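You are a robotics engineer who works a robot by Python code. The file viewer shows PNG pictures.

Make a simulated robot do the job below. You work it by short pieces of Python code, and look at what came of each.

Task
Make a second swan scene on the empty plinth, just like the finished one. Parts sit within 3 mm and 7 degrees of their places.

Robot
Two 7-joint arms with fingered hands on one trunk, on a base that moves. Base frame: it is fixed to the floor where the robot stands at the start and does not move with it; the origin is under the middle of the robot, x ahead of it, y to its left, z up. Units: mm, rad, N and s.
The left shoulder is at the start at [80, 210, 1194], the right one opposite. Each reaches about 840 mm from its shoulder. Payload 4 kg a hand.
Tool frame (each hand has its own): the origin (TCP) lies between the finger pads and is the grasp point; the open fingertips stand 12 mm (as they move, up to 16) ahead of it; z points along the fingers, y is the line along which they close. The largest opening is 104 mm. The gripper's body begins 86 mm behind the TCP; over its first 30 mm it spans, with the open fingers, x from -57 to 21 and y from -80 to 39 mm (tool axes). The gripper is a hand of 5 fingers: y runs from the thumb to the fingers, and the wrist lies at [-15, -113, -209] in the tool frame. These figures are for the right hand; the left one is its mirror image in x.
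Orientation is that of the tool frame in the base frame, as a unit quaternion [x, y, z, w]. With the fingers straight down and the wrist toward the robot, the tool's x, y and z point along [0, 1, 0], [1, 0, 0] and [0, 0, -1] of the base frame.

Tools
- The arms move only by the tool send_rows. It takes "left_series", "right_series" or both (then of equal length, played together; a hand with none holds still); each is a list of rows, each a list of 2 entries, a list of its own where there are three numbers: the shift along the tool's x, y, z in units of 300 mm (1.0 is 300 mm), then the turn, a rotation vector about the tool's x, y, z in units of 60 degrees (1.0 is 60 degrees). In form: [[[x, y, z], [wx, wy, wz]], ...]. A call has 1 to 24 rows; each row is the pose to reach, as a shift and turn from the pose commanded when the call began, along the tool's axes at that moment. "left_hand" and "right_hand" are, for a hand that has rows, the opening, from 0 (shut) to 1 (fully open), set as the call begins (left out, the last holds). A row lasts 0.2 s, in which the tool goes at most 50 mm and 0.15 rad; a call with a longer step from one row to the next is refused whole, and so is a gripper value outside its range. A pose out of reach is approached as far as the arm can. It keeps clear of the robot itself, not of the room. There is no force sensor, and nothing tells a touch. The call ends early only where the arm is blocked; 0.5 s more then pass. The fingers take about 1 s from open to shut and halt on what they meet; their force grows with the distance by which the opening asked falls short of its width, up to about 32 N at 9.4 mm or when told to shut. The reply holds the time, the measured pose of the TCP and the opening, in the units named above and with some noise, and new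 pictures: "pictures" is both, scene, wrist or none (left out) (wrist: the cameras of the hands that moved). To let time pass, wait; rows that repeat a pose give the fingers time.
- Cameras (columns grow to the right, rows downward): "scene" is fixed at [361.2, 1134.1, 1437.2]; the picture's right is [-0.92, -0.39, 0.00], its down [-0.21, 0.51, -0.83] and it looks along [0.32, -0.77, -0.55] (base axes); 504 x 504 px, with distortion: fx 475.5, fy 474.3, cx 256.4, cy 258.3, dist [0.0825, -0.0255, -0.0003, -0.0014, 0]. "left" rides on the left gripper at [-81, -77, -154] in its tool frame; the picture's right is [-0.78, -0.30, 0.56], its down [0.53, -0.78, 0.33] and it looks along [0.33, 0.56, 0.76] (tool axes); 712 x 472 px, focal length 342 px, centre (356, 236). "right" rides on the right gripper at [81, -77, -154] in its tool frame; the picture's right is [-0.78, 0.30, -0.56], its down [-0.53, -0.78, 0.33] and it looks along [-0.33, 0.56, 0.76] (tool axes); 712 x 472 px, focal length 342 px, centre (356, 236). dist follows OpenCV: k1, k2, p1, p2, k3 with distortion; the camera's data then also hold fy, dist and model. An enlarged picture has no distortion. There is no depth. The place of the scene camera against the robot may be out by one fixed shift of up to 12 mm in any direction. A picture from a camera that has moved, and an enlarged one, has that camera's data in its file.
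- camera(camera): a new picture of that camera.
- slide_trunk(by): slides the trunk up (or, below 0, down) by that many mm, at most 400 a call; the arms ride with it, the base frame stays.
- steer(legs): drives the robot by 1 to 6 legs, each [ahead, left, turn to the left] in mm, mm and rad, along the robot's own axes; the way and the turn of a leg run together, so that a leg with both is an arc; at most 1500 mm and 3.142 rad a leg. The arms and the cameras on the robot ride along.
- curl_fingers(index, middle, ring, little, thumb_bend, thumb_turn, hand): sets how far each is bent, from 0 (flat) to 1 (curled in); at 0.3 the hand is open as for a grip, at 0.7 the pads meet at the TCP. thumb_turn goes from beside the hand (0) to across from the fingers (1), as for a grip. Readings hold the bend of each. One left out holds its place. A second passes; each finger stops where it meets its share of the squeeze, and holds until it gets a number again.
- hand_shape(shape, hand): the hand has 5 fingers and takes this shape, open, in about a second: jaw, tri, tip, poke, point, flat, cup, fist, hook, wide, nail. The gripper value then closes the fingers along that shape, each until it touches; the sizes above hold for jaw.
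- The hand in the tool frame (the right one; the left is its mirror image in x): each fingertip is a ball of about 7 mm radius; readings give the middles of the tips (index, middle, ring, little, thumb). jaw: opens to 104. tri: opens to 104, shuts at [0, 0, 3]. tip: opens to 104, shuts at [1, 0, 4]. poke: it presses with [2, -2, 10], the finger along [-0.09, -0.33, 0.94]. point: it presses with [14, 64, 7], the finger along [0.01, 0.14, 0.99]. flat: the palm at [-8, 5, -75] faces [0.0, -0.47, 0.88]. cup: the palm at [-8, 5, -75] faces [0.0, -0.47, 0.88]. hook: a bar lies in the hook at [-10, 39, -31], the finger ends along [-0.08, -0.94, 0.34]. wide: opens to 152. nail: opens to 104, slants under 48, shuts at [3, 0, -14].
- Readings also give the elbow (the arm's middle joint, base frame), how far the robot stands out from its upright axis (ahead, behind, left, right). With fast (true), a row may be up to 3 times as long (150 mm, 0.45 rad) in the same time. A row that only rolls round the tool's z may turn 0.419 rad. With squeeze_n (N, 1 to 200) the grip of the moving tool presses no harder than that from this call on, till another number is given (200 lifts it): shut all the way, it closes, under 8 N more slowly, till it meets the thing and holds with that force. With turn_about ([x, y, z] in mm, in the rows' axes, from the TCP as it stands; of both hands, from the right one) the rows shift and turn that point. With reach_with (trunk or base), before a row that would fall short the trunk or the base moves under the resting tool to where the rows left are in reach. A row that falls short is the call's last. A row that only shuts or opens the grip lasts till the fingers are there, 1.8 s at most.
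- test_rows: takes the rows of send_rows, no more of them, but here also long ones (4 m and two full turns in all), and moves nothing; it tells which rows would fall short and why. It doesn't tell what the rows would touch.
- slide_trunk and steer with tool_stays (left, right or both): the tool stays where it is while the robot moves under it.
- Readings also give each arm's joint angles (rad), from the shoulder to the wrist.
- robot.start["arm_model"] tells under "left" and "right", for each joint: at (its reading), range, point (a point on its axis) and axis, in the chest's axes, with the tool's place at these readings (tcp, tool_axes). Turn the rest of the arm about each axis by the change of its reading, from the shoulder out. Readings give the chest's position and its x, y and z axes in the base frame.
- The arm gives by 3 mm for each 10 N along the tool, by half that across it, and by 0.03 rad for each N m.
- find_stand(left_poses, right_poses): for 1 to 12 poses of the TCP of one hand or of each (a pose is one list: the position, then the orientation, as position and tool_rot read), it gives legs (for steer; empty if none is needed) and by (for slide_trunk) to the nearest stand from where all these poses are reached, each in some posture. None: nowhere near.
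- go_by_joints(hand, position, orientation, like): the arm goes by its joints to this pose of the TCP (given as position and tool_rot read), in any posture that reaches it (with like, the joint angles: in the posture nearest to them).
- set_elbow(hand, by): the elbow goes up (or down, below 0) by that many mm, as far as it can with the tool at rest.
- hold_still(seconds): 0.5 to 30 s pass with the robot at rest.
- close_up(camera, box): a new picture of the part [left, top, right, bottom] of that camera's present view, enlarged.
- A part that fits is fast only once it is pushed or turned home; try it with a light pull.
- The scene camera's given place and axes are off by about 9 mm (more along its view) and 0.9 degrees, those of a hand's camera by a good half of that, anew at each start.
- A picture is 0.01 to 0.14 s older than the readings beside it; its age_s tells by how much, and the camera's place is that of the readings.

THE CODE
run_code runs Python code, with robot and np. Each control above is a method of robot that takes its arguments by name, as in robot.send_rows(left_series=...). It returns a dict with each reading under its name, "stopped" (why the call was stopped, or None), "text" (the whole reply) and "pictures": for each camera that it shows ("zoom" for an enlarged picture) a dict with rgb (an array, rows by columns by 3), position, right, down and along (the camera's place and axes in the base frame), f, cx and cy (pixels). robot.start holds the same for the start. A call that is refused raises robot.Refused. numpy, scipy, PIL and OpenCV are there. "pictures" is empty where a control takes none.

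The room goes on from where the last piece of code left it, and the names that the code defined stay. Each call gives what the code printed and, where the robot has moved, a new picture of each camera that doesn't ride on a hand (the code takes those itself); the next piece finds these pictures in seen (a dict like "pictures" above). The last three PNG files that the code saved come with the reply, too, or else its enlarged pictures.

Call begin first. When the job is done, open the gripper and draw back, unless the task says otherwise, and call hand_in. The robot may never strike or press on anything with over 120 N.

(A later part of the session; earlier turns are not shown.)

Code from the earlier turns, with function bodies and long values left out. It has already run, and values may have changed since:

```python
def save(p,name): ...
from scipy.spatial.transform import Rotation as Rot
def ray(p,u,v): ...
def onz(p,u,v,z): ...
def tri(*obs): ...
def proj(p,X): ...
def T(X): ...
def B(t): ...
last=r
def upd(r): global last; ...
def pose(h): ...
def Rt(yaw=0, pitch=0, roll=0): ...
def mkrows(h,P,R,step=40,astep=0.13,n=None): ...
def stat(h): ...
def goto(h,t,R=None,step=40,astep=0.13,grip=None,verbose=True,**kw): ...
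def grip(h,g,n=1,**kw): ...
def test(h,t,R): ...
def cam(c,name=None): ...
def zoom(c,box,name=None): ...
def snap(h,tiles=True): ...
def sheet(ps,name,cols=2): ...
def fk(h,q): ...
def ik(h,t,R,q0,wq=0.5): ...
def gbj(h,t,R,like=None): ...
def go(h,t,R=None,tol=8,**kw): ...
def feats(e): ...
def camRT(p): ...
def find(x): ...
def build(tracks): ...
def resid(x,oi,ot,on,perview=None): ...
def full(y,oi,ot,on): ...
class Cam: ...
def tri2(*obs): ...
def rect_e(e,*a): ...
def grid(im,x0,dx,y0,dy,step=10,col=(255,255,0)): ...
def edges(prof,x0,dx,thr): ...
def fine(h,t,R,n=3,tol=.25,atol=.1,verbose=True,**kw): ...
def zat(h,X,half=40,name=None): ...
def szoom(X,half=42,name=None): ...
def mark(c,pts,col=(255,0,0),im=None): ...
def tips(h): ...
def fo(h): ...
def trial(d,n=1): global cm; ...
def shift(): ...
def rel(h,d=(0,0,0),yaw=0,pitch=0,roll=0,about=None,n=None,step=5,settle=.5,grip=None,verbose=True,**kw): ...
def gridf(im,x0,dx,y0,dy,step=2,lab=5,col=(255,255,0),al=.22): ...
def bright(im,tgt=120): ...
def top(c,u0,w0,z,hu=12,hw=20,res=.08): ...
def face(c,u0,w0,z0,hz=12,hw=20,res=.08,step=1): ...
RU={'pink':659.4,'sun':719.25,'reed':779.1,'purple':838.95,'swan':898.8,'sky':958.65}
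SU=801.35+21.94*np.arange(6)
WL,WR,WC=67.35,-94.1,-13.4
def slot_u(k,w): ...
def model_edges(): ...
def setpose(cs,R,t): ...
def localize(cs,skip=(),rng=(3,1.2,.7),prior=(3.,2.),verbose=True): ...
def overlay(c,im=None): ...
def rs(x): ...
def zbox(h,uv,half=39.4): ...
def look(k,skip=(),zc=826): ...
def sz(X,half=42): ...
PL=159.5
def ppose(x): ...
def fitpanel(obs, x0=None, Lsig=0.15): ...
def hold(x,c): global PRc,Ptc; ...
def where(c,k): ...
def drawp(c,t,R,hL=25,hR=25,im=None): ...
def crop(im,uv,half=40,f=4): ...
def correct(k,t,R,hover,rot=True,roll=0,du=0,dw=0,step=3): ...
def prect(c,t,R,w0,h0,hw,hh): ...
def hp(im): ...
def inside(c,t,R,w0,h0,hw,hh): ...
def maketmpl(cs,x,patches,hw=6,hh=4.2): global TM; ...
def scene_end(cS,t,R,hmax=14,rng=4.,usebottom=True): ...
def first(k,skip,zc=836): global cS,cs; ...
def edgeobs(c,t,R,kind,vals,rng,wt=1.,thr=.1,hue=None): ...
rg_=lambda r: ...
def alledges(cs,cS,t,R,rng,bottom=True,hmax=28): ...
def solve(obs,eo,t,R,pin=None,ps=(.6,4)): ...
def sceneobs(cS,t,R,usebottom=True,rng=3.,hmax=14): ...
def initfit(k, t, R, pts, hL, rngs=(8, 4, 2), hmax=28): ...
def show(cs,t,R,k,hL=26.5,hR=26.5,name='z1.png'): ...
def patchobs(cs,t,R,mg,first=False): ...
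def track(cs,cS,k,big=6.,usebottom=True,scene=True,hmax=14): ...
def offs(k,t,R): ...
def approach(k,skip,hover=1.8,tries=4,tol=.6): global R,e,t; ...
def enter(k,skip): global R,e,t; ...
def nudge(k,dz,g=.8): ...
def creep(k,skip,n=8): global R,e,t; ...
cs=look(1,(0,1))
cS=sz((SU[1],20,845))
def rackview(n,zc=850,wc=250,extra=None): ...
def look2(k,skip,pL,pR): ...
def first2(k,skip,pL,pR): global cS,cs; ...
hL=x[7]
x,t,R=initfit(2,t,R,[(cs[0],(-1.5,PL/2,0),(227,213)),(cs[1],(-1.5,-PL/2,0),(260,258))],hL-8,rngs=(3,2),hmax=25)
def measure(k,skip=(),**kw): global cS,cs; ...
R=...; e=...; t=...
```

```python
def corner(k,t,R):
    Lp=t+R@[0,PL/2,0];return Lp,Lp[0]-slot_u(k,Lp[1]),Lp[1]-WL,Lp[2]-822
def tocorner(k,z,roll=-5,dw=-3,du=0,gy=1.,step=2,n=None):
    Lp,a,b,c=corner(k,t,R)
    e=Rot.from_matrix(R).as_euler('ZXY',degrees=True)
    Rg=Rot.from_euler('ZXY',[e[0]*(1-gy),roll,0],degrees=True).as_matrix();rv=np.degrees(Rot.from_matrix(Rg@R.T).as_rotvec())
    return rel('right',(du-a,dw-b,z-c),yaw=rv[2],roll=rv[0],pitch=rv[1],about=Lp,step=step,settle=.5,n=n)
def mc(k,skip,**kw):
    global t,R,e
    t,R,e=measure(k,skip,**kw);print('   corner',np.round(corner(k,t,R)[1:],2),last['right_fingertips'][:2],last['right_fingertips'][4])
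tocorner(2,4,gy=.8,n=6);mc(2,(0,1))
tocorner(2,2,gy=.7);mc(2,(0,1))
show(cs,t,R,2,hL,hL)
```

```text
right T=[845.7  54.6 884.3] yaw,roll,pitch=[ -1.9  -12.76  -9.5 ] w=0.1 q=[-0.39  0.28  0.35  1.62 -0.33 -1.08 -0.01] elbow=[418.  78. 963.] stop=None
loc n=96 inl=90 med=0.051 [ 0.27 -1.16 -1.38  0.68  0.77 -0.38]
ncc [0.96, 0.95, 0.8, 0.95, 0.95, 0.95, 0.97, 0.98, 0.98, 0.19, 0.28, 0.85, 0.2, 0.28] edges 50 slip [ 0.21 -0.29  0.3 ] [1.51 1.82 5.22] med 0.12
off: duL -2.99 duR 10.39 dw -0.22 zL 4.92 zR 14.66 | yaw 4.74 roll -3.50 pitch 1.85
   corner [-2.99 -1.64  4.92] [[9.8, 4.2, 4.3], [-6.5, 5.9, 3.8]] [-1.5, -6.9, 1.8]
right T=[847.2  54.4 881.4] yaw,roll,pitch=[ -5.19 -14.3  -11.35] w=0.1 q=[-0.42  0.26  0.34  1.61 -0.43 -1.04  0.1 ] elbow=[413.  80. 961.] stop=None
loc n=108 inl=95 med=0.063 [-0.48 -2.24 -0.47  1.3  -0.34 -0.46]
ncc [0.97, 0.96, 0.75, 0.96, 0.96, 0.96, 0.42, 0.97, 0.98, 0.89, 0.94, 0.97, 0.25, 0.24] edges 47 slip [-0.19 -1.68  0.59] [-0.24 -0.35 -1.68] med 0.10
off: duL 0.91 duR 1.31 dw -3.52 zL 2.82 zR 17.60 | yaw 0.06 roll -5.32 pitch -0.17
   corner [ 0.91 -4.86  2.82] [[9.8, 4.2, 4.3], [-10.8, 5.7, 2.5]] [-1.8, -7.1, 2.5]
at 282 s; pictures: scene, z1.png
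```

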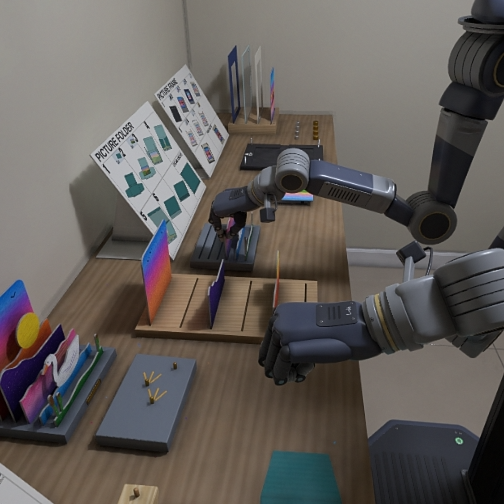

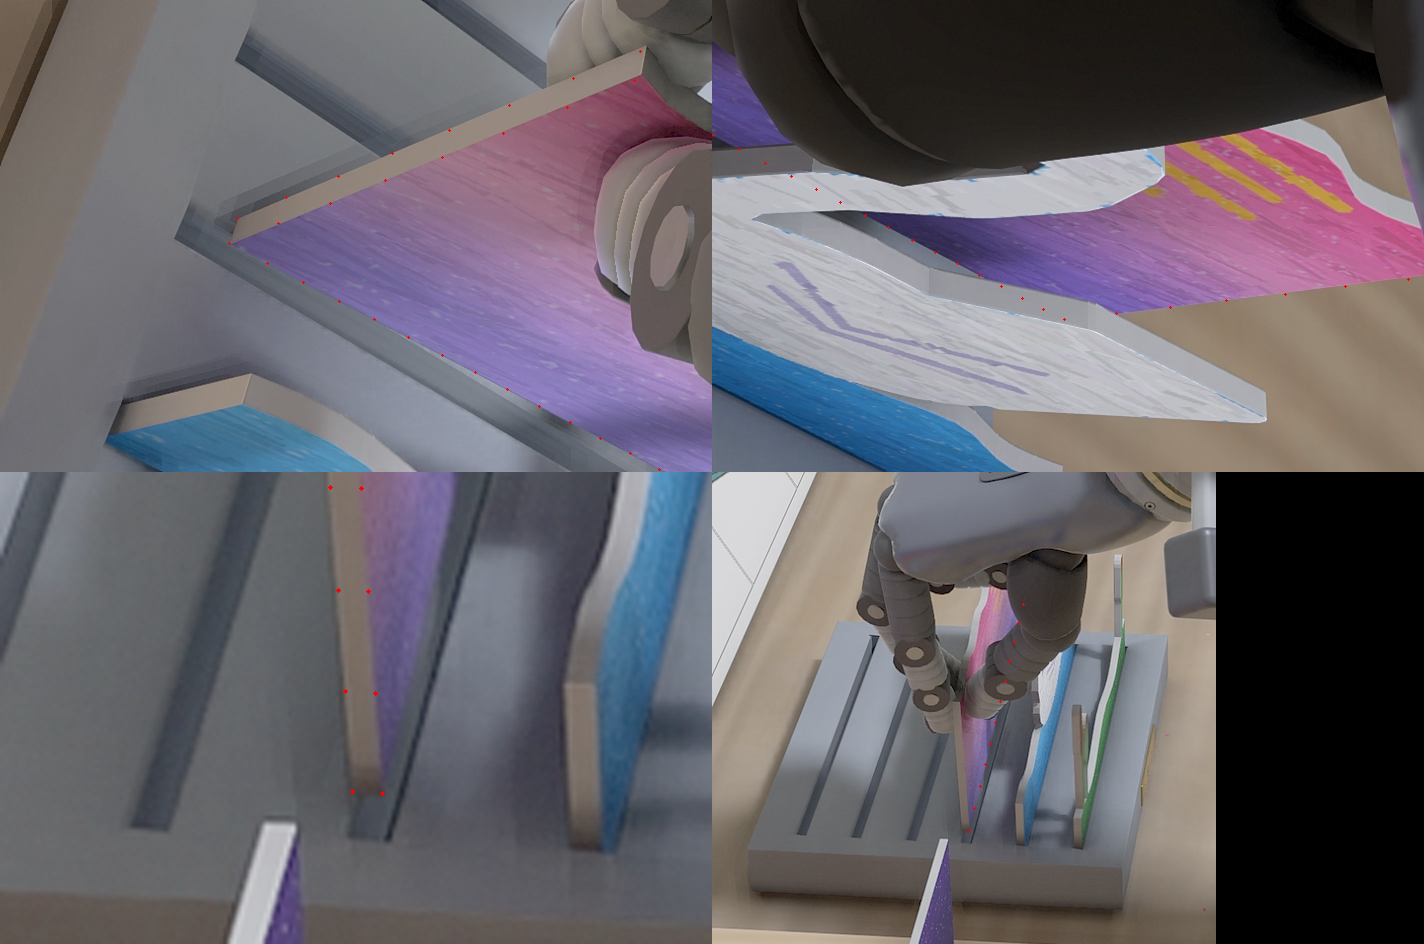

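```python
def path(h,ds,settle=.5,**kw):
    p,Rr=pose(h);r=upd(robot.send_rows(**{h+'_series':[[list(Rr.T@B(d)/300),[0,0,0]] for d in ds]},**kw))
    if r['stopped']: print('STOPPED',r['stopped'])
    if settle: upd(robot.hold_still(seconds=settle))
    print(stat(h))
path('right',[(-.9,1,-1.5),(-.9,1.5,-3),(-.9,1.5,-3.8),(-2,1.5,-4.2),(-2,1.5,-4.2),(.2,1.5,-4.6),(.2,1.5,-4.6),(-.9,1.5,-5.3)])
mc(2,(0,1),usebottom=False,big=4);show(cs,t,R,2,hL,hL)
```

```text
right T=[845.2  56.3 876.7] yaw,roll,pitch=[ -5.19 -14.23 -11.44] w=0.1 q=[-0.43  0.26  0.34  1.6  -0.43 -1.03  0.11] elbow=[413.  77. 962.] stop=None
loc n=81 inl=69 med=0.087 [-2.27 -6.26 -1.95  1.03  0.2   1.45]
ncc [0.92, 0.96, 0.77, 0.96, 0.95, 0.95, 0.39, 0.97, 0.98, 0.85, 0.94, 0.96, 0.1, 0.22] edges 11 slip [-0.52  1.16 -0.28] [ 1.27 -0.82  1.39] med 0.10
off: duL -0.44 duR 3.98 dw 0.48 zL -1.93 zR 9.23 | yaw 1.51 roll -4.01 pitch -0.79
   corner [-0.44 -0.74 -1.93] [[10.2, 2.7, 4.2], [-10.3, 6.6, 4.5]] [0.2, -7.6, 2.3]
at 285 s; pictures: scene, z1.png
```

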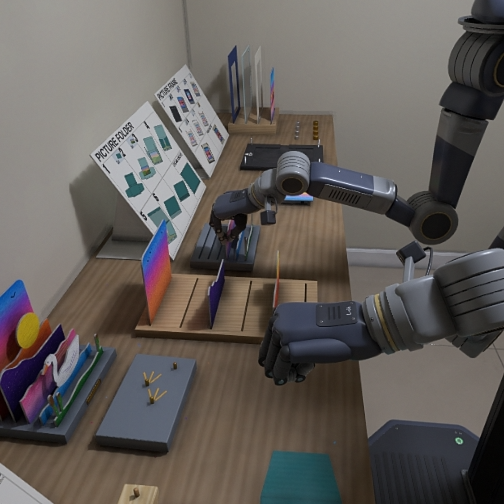

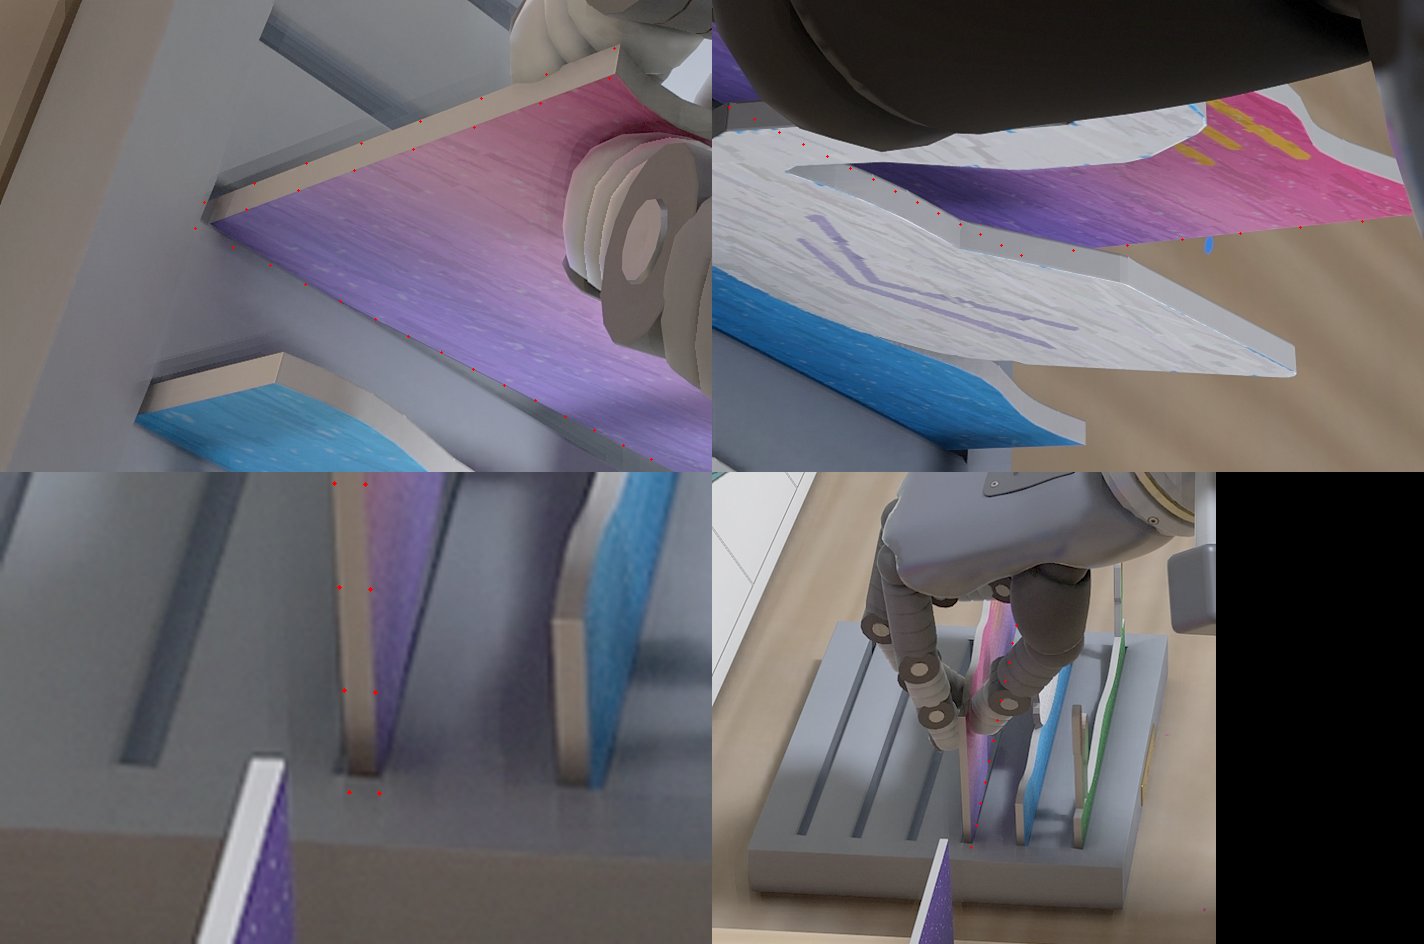

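```python
rel('right',(0,0,-4),yaw=-.8,about=corner(2,t,R)[0],step=1);mc(2,(0,1),usebottom=False,big=4,hmax=20)
o=offs(2,t,R)
if o[3]<-4.5 and abs(o[1])<3:
    rel('right',(0,-.3,-1),roll=-e[1]*.8,about=corner(2,t,R)[0],n=8);mc(2,(0,1),usebottom=False,big=4,hmax=20)
show(cs,t,R,2,hL,hL)
```

```text
right T=[845.3  53.7 873.6] yaw,roll,pitch=[ -6.38 -14.05 -11.83] w=0.1 q=[-0.43  0.25  0.34  1.59 -0.45 -1.02  0.15] elbow=[411.  75. 961.] stop=None
loc n=80 inl=65 med=0.089 [-0.41 -7.98 -1.24 -0.09 -1.02  1.66]
ncc [0.27, 0.95, 0.81, 0.31, 0.96, 0.3, 0.24, 0.11, 0.97, 0.13, 0.45, 0.96, 0.29, 0.09] edges 5 slip [ 0.32  0.69 -0.54] [ 0.59 -0.03 -0.31] med 0.03
off: duL 0.17 duR 0.86 dw 1.14 zL -6.57 zR 2.62 | yaw 0.17 roll -3.30 pitch -1.20
   corner [ 0.17  0.01 -6.57] [[9.6, 3.0, 3.9], [-6.3, 4.3, 2.6]] [1.1, -8.3, 1.6]
right T=[844.8  52.4 871. ] yaw,roll,pitch=[ -6.19 -11.8  -11.26] w=0.1 q=[-0.42  0.25  0.35  1.59 -0.4  -1.02  0.13] elbow=[412.  73. 961.] stop=None
loc n=71 inl=61 med=0.117 [ -0.69 -12.66  -3.91   1.16  -1.63   2.71]
ncc [0.4, 0.94, 0.79, 0.54, 0.96, 0.37, 0.3, 0.34, 0.08, 0.24, 0.23, 0.93, 0.14, 0.65] edges 4 slip [ 0.01  0.52 -0.25] [ 0.25 -0.65 -0.4 ] med 0.06
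off: duL 0.32 duR 0.29 dw 1.82 zL -7.84 zR -6.34 | yaw -0.09 roll -0.54 pitch -1.34
   corner [ 0.32  0.82 -7.84] [[10.9, 3.7, 4.0], [-6.3, 4.3, 2.6]] [2.3, -7.7, 2.5]
at 289 s; pictures: scene, z1.png
```

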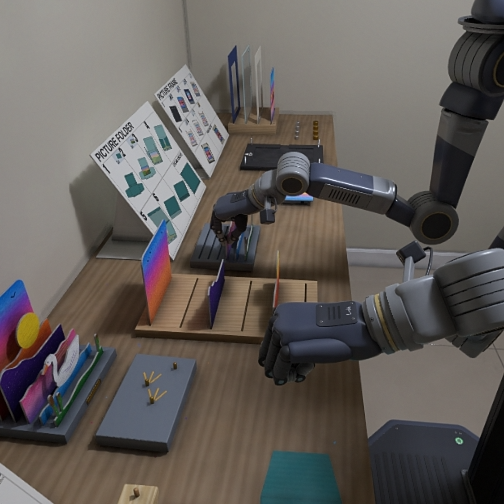

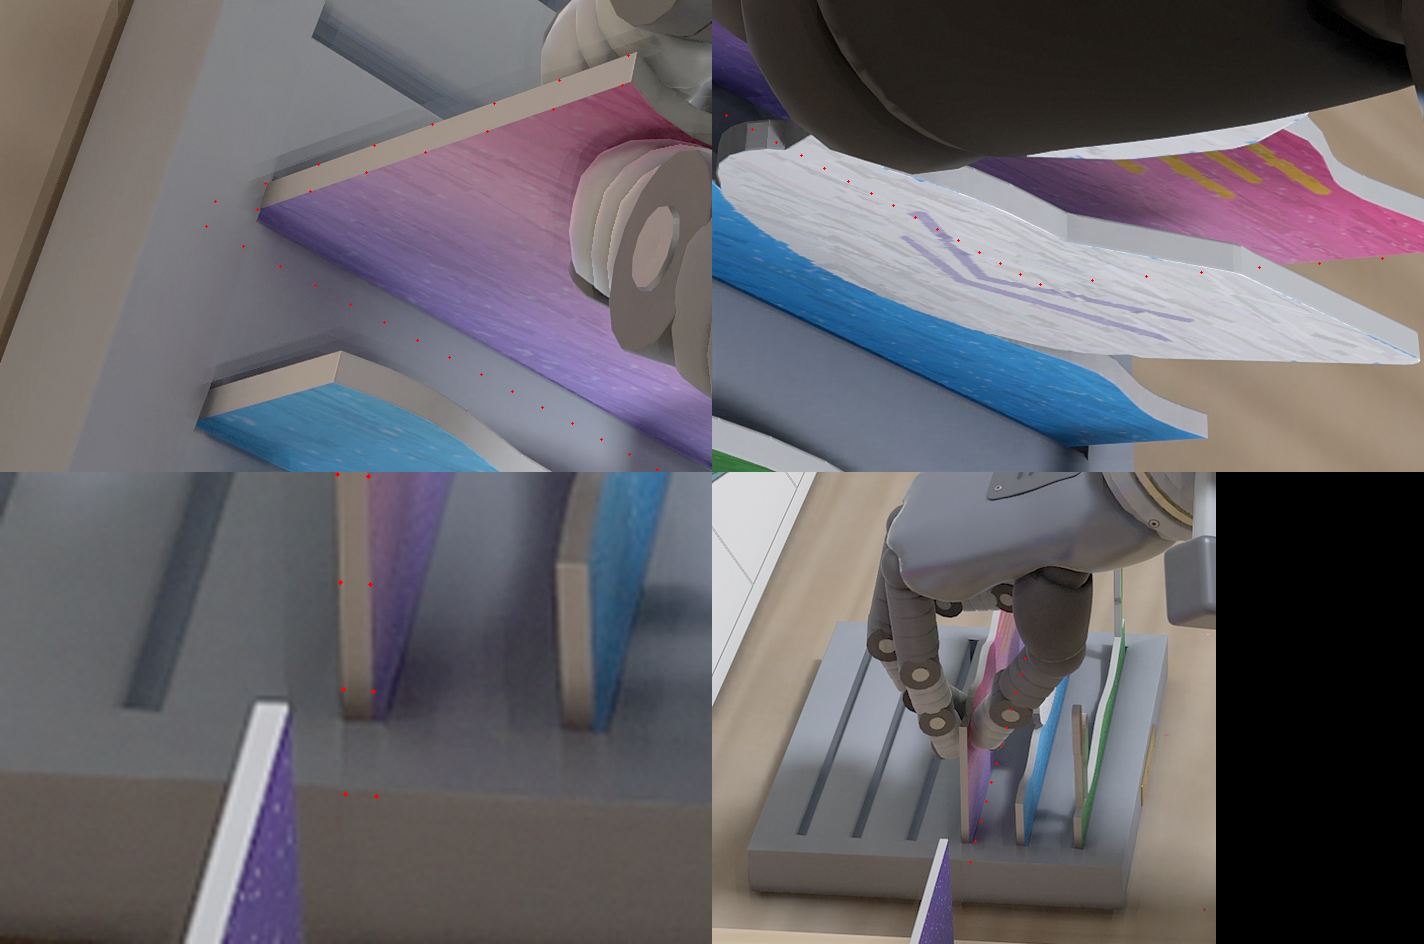

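```python
rel('right',(0.3,-.8,-4.6),roll=.4,step=1.2)
grip('right',0.10,n=4);upd(robot.hold_still(seconds=.5));print(last['right_fingertips'])
a=bright(sz((SU[2],20,860),45).im)
rel('right',(0,8,75),step=6)
go('right',(850,40,990),Rt(pitch=-5),step=15)
upd(robot.hold_still(seconds=.6))
cS=sz((SU[2],20,845));b=bright(cS.im);print(localize([cS],skip=(0,1,2),prior=(12,8)))
sheet([a,b],'z2.png')
cs=look(2,(0,1,2));save({'rgb':overlay(cs[2])},'z1.png')
```

```text
right T=[846.2  52.  865.6] yaw,roll,pitch=[ -6.22 -11.36 -11.05] w=0.1 q=[-0.41  0.25  0.35  1.58 -0.39 -1.    0.13] elbow=[412.  73. 961.] stop=None
[[8.4, 12.0, 4.1], [-8.0, 12.6, 3.9], [-25.1, -6.8, -54.6], [-35.4, -8.3, -62.3], [0.7, -12.7, 2.9]]
right T=[845.2  59.3 940.7] yaw,roll,pitch=[ -6.22 -11.36 -11.05] w=10.2 q=[-0.41  0.36  0.33  1.72 -0.39 -1.24  0.04] elbow=[440.  90. 969.] stop=None
right T=[849.9  39.6 990.7] yaw,roll,pitch=[ 0.35  0.2  -5.11] w=10.2 q=[-0.27  0.57  0.45  1.72 -0.09 -1.52 -0.24] elbow=[500.  97. 991.] stop=None
loc n=299 inl=281 med=0.082 [-0.39  0.3  -0.19  0.23  0.36  0.75]
[-0.387  0.296 -0.185  0.235  0.365  0.749]
loc n=320 inl=309 med=0.051 [-3.89 -1.03 -2.21  1.03 -0.41  0.05]
at 298 s; pictures: scene, z2.png, z1.png
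```

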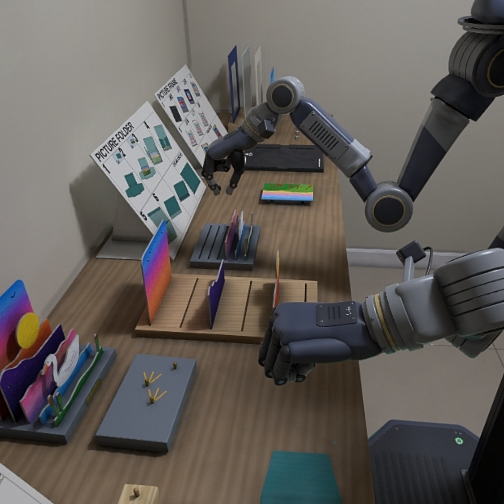

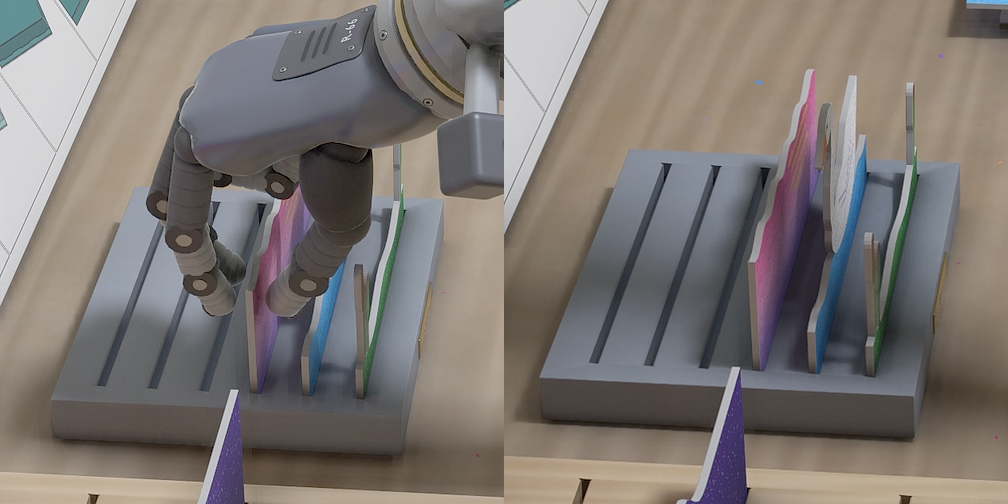

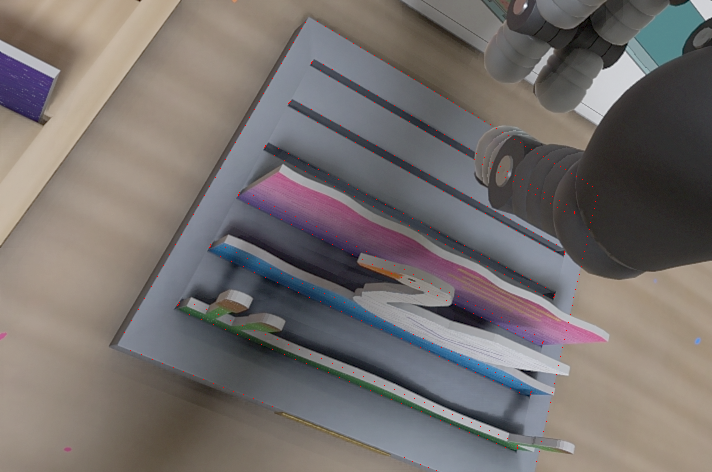

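```python
grip('right',0.12,n=2)
go('right',(RU['purple']+1,242.5,990),Rt(pitch=-5),step=25)
go('right',(RU['purple']+1,242.5,925),Rt(pitch=-5),step=12)
upd(robot.hold_still(seconds=.8));print(stat('right'),last['right_gripper_width'])
rackview('purple',zc=860)
```

```text
right T=[842.1 243.3 989.9] yaw,roll,pitch=[-0.13  0.25 -4.96] w=11.8 q=[-0.66  0.63  0.26  1.58 -0.42 -1.48  0.29] elbow=[ 485.  151. 1000.] stop=None
right T=[839.  242.3 924.4] yaw,roll,pitch=[-0.09 -0.33 -4.95] w=11.8 q=[-0.67  0.51  0.27  1.51 -0.41 -1.31  0.36] elbow=[460. 133. 982.] stop=None
right T=[839.8 240.  924.3] yaw,roll,pitch=[-0.09 -0.33 -4.95] w=11.8 q=[-0.67  0.5   0.27  1.51 -0.41 -1.31  0.36] elbow=[460. 133. 982.] stop=None 11.8
at 304 s; pictures: scene, z1.png
```

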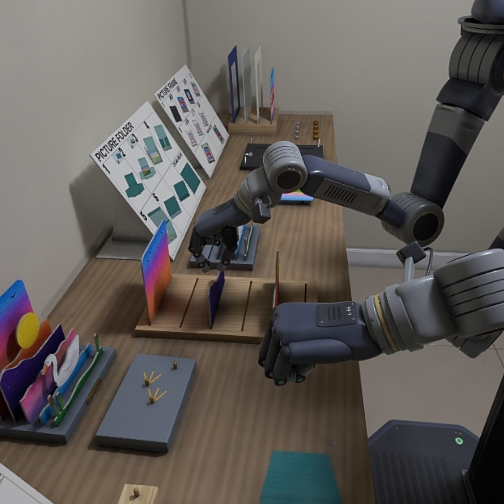

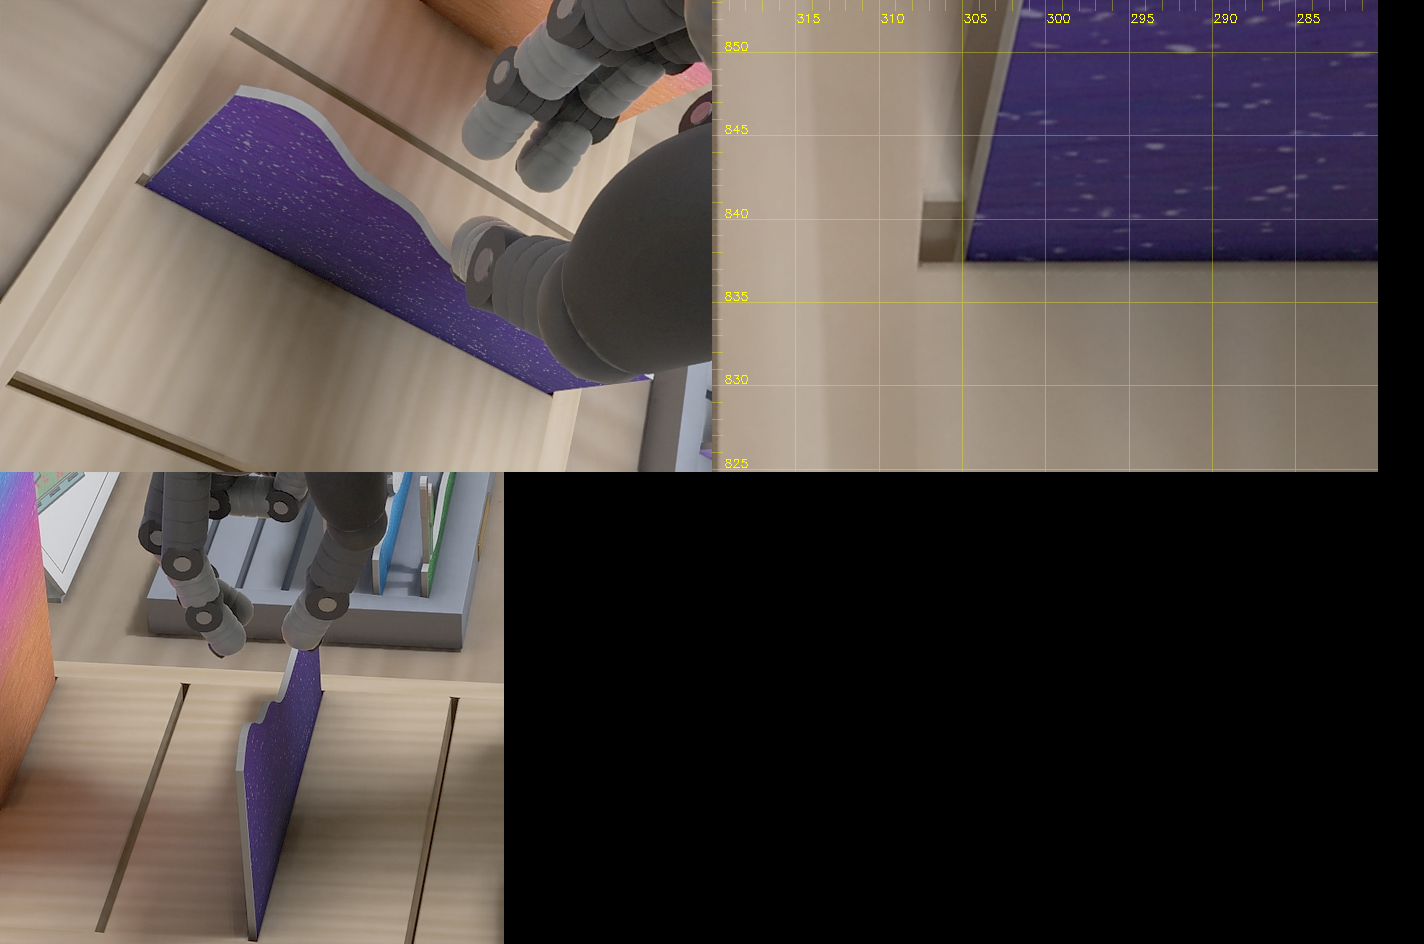

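```python
def pick(n,d,sq=15,zc=860,wc=240):
    rel('right',d,step=6);print(tips('right')[[0,1,4]])
    ims=[bright(sz((RU[n],wc,zc+15),50).im)]
    grip('right',0.0,n=4,squeeze_n=sq);upd(robot.hold_still(seconds=.5));print(stat('right'),last['right_fingertips'])
    ims.append(bright(sz((RU[n],wc,zc+15),50).im))
    for dz in [10,16]:
        rel('right',(0,0,dz),step=2);print(last['right_fingertips'])
    ims.append(bright(sz((RU[n],wc,zc+15),50).im))
    sheet(ims,'z2.png',3);save({'rgb':bright(zat('right',(RU[n],wc,zc),110).im)},'z1.png')
pick('purple',(.7,2.5,-49.8))
```

```text
right T=[840.4 243.4 875.6] yaw,roll,pitch=[-0.09 -0.33 -4.95] w=11.8 q=[-0.67  0.44  0.26  1.42 -0.41 -1.17  0.43] elbow=[446. 125. 977.] stop=None
[[853.629 251.691 872.382]
 [854.881 235.091 872.787]
 [826.523 243.926 871.184]]
right T=[840.5 243.3 875.7] yaw,roll,pitch=[-0.25 -0.32 -4.95] w=0.2 q=[-0.67  0.44  0.26  1.42 -0.42 -1.17  0.43] elbow=[446. 125. 977.] stop=None [[10.4, 4.6, 3.4], [-10.5, 6.0, 3.7], [-25.7, -4.5, -64.8], [-37.7, -6.1, -69.6], [0.1, -7.0, 2.9]]
right T=[840.5 244.8 885.1] yaw,roll,pitch=[-0.25 -0.41 -5.02] w=0.2 q=[-0.67  0.46  0.26  1.44 -0.42 -1.2   0.42] elbow=[447. 125. 978.] stop=None
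[[10.4, 4.6, 3.4], [-10.5, 6.0, 3.7], [-25.0, -4.2, -65.8], [-37.7, -6.1, -69.6], [0.1, -7.0, 2.9]]
right T=[840.6 245.  901.5] yaw,roll,pitch=[-0.16 -0.32 -4.95] w=0.2 q=[-0.67  0.48  0.26  1.46 -0.41 -1.24  0.4 ] elbow=[450. 127. 980.] stop=None
[[10.5, 4.2, 3.9], [-9.2, 5.7, 3.2], [-25.0, -4.2, -65.8], [-37.7, -6.1, -69.6], [-0.8, -6.6, 3.0]]
at 314 s; pictures: scene, z2.png, z1.png
```

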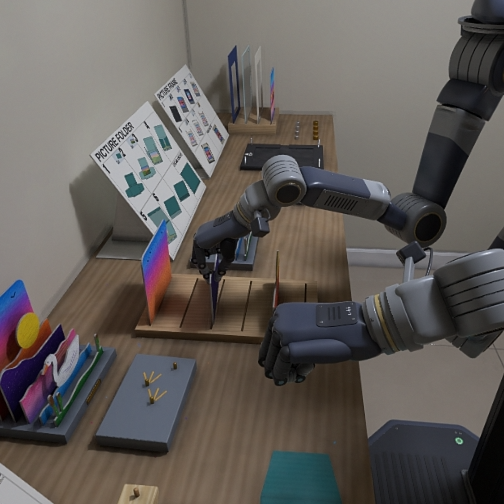

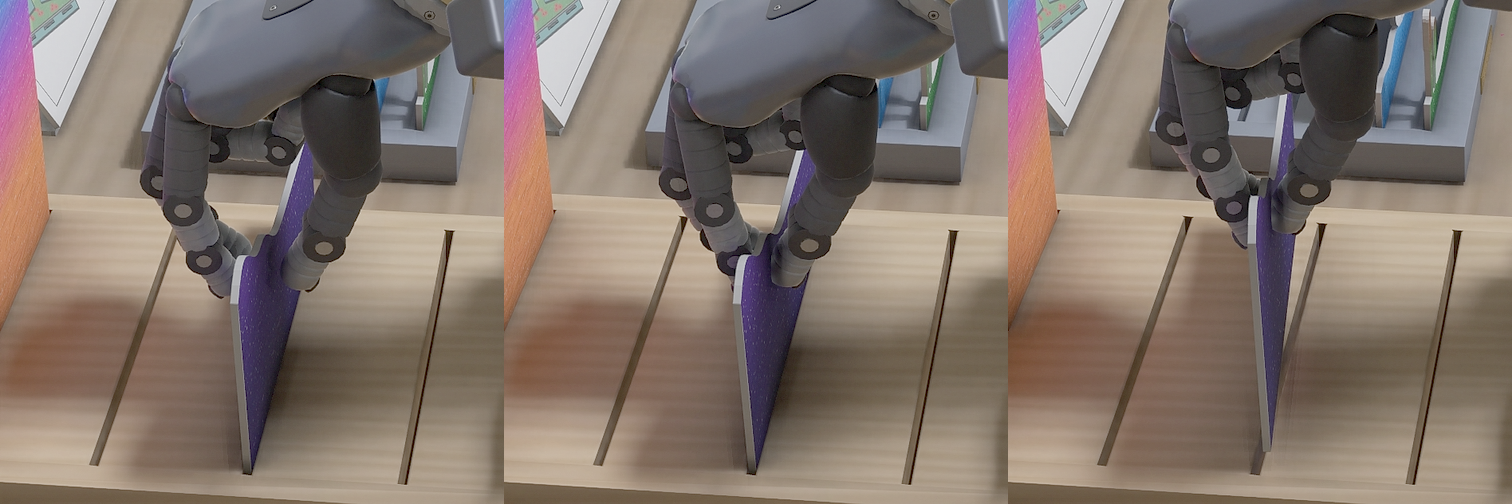

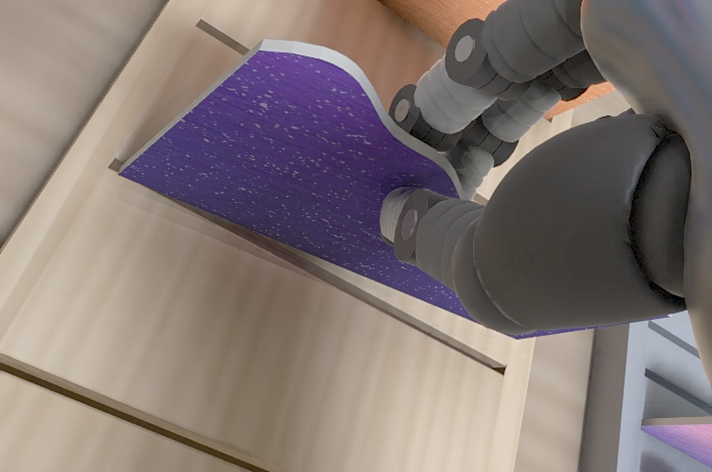

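```python
go('right',(842,244,995),Rt(pitch=-5,yaw=-2),step=12)
go('right',(870,5,995),Rt(pitch=-5,yaw=-3),step=18)
go('right',(871,5,955),Rt(pitch=-5,yaw=-3),step=8)
upd(robot.hold_still(seconds=.8));print(last['right_fingertips'])
HUE=(50,30,120)
first2(3,(0,1,2),(868,58,895),(872,-85,895))
```

```text
right T=[841.5 244.2 996.1] yaw,roll,pitch=[-1.69  0.18 -5.34] w=0.2 q=[-0.65  0.64  0.24  1.57 -0.44 -1.5   0.32] elbow=[ 489.  147. 1005.] stop=None
right T=[868.7   4.3 994.6] yaw,roll,pitch=[-3.1   0.13 -4.99] w=0.2 q=[-0.19  0.64  0.46  1.64 -0.12 -1.5  -0.26] elbow=[ 521.   88. 1003.] stop=None
right T=[871.5   5.4 953. ] yaw,roll,pitch=[-3.18 -0.21 -5.12] w=0.2 q=[-0.2   0.56  0.47  1.59 -0.09 -1.37 -0.25] elbow=[502.  86. 990.] stop=None
[[10.1, 2.0, 2.1], [-8.4, 6.7, 3.4], [-25.0, -4.2, -65.8], [-37.7, -6.1, -69.6], [-1.2, -8.0, 2.7]]
loc n=266 inl=260 med=0.071 [-1.73  0.66 -3.53  0.47  0.32  0.86]
at 321 s; pictures: scene, z1.png
```

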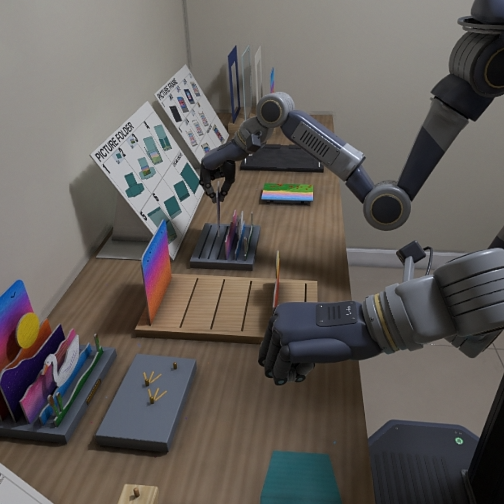

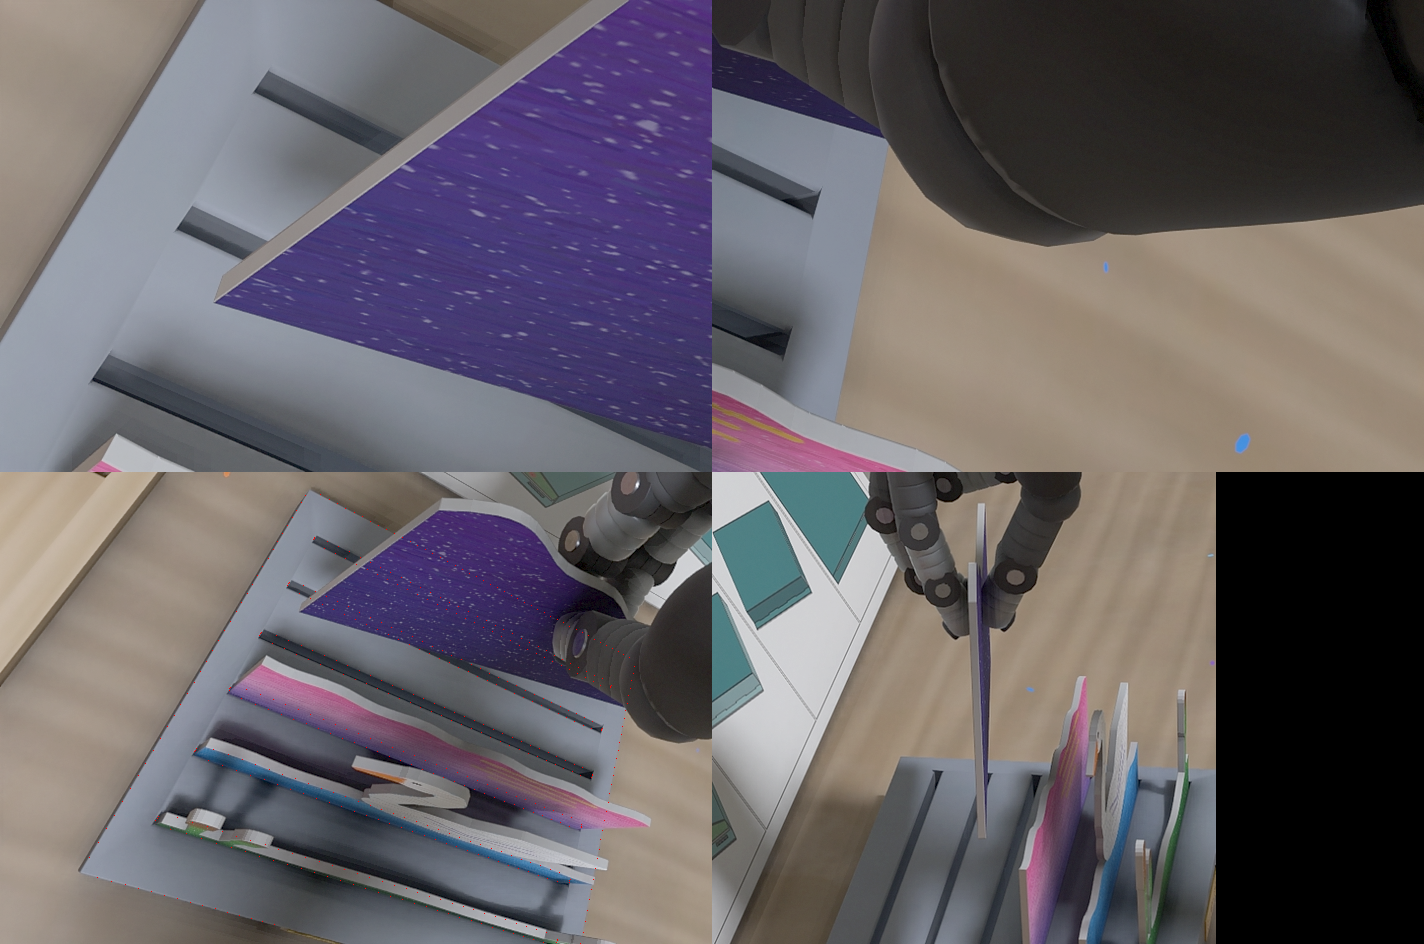

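```python
x,t,R=initfit(3,np.array([875,-12,884.]),Rot.from_euler('Z',9,degrees=True).as_matrix(),[(cs[0],(-1.5,PL/2,0),(214,302)),(cs[2],(-1.5,PL/2,97),(437,39)),(cS,(-1.5,PL/2,0),(274,366)),(cS,(-1.5,PL/2,97),(264,128)),(cS,(-1.5,-PL/2,71),(273,32))],70,rngs=(14,8,4,2),hmax=50)
show(cs,t,R,3,97,71);print(last['right_bend'])
```

```text
[-1.54 -0.29 -1.98  2.2  -0.67 -0.15] [-0.1  0.   0.3 -0.1 -0.3 -0.3  0.2  0.7 -0.  -0.3 -0.3 -0.1 -0.4  0.4 -0.1 -0. ]
n 54 [30, 6, 18] sd [0.08 0.12 0.27 0.18 0.15 0.08] med 0.13 [ 0.4  0.   0.   0.1 -0.2  0.1 -0.2  0.2 -0.1  0.   0.2  0.4  0.1 -0.2 -0.3  0. ]
off: duL -6.09 duR 18.64 dw 1.10 zL 62.67 zR 57.27 | yaw 8.84 roll 1.94 pitch -1.16
[0.71, 0.7, 1.0, 1.0, 0.7, 1.0]
at 321 s; pictures: z1.png
```

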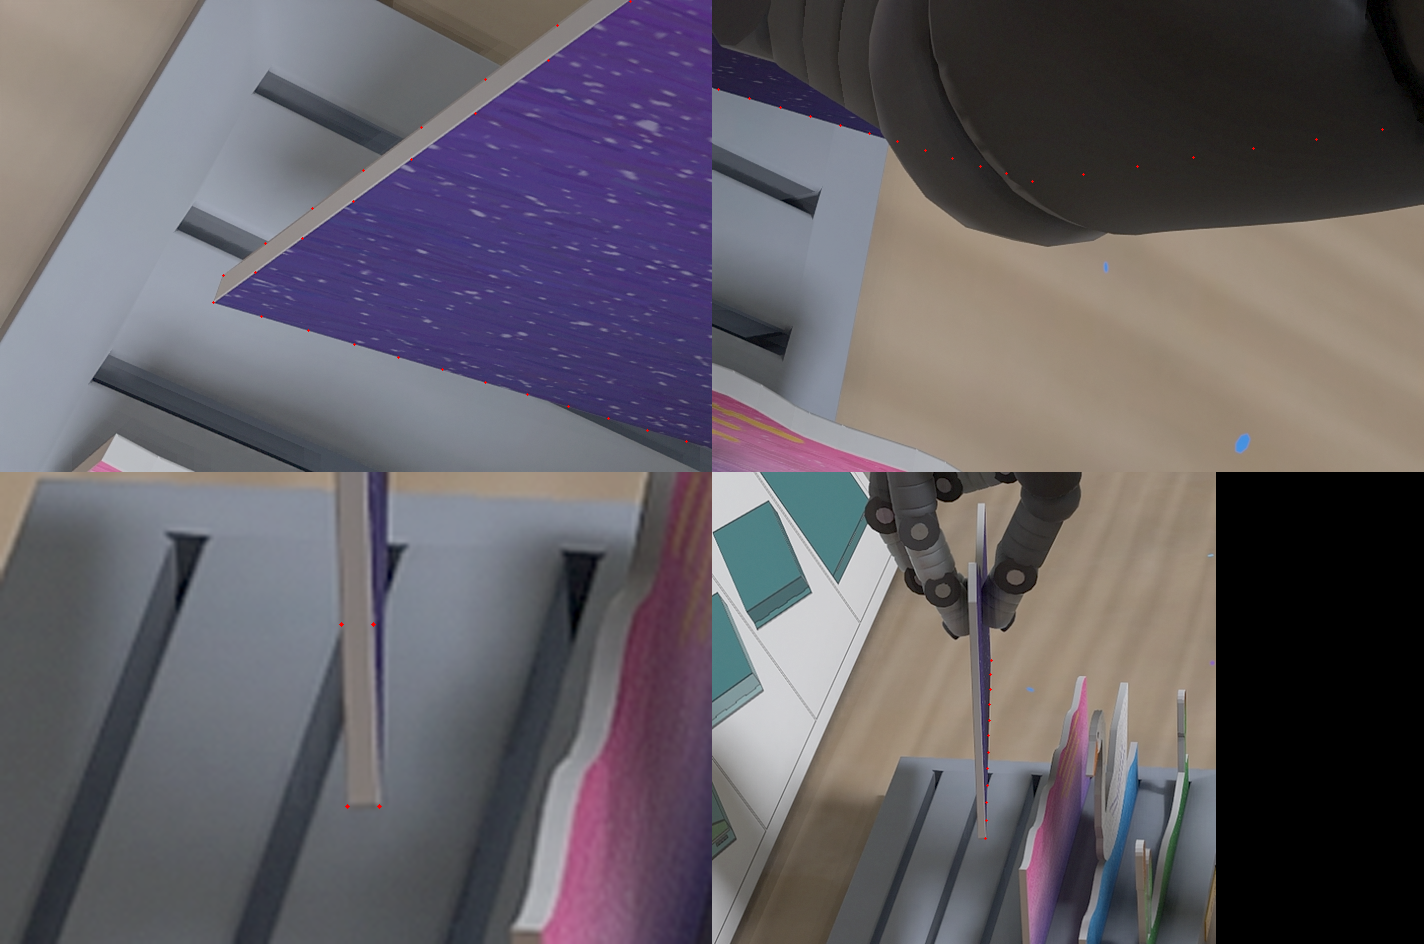

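```python
PZ=[(PL/2-14,18),(10,18)]
def measure(k,skip=(),**kw):
    global cs,cS
    c=Cam(cam('right'),'right');R=c.R@PRc;t=c.R@Ptc+c.t
    cs=look2(k,skip,t+R@[0,*PZ[0]],t+R@[0,*PZ[1]]);cS=sz((SU[k],20,max(845,t[2]+10)));return track(cs,cS,k,**kw)
cs=look2(3,(0,1,2),t+R@[0,*PZ[0]],t+R@[0,*PZ[1]])
maketmpl(cs,x,[(0,72,7),(0,72,20),(0,72,35),(0,72,50),(0,58,7),(0,58,22),(0,58,38),(1,36,7),(1,36,24),(1,36,40),(1,20,7),(1,20,24),(1,5,7),(1,5,22),(1,-10,7),(1,-10,20)])
correct(3,t,R,55,du=3)
def mm(k,skip,**kw):
    global t,R,e
    t,R,e=measure(k,skip,**kw);print('   corner',np.round(corner(k,t,R)[1:],2),last['right_fingertips'][:2],last['right_fingertips'][4],last['t'])
mm(3,(0,1,2))
for i in range(3):
    upd(robot.hold_still(seconds=1.5));mm(3,(0,1,2))
show(cs,t,R,3,97,71)
```

```text
loc n=286 inl=279 med=0.069 [-2.09  0.32 -3.47  0.61  0.26  0.92]
templates 16
right T=[871.6   5.8 948.5] yaw,roll,pitch=[-12.23  -2.45  -4.28] w=0.2 q=[-0.26  0.56  0.45  1.58 -0.27 -1.35 -0.05] elbow=[496.  91. 989.] stop=None
loc n=210 inl=200 med=0.058 [-2.1   4.12 -2.84  0.73  1.   -0.03]
ncc [0.98, 0.99, 0.99, 0.99, 0.98, 0.99, 0.98, 0.98, 0.99, 0.98, 0.98, 0.98, 0.98, 0.98, 0.97, 0.67] edges 73 slip [ 0.21  0.16 -0.14] [ 0.01 -0.02 -0.9 ] med 0.09
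off: duL 4.18 duR 1.53 dw -0.30 zL 55.00 zR 54.77 | yaw -1.03 roll 0.08 pitch -0.06
   corner [ 4.18 -1.31 55.  ] [[10.1, 2.0, 2.1], [-8.4, 6.7, 3.4]] [-1.1, -7.1, 2.5] 322.9
loc n=225 inl=209 med=0.070 [-2.34  3.78 -2.74  0.83  0.93  0.08]
ncc [0.99, 0.99, 0.99, 0.99, 0.99, 0.99, 0.98, 0.98, 0.99, 0.98, 0.98, 0.99, 0.98, 0.98, 0.97, 0.67] edges 73 slip [0.11 0.62 0.04] [-0.06 -0.34 -0.75] med 0.09
off: duL 5.54 duR 0.81 dw 0.25 zL 55.06 zR 54.94 | yaw -1.78 roll 0.04 pitch -0.39
   corner [ 5.54 -0.78 55.06] [[9.9, 3.8, 3.9], [-7.7, 7.0, 3.8]] [-0.9, -6.9, 3.0] 324.4
loc n=222 inl=207 med=0.069 [-2.38  3.7  -2.69  0.84  0.92  0.09]
ncc [0.99, 0.99, 0.99, 0.99, 0.99, 0.99, 0.98, 0.98, 0.99, 0.98, 0.98, 0.99, 0.98, 0.98, 0.98, 0.69] edges 73 slip [-0.05  0.01  0.14] [ 0.06 -0.01  0.03] med 0.11
off: duL 5.47 duR 0.81 dw 0.35 zL 55.27 zR 54.97 | yaw -1.76 roll 0.11 pitch -0.39
   corner [ 5.47 -0.69 55.27] [[9.9, 3.8, 3.9], [-7.7, 7.0, 3.8]] [-0.9, -6.9, 3.0] 325.9
loc n=252 inl=240 med=0.080 [-2.49  3.14 -2.66  0.91  0.79  0.18]
ncc [0.06, 0.19, 0.27, 0.31, 0.19, 0.28, 0.2, 0.23, 0.42, 0.32, 0.18, 0.35, 0.27, 0.3, 0.3, 0.67] edges 18 slip [ 6.8  -1.96 -5.41] [-0.17  3.2  -1.75] med 0.77
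off: duL 10.15 duR 0.64 dw -1.74 zL 49.71 zR 50.23 | yaw -3.50 roll -0.19 pitch 2.82
   corner [10.15 -2.89 49.71] [[8.6, 4.7, 5.4], [-8.5, 6.2, 3.0]] [1.5, -7.8, 3.4] 327.4
at 327 s; pictures: scene, z1.png
```

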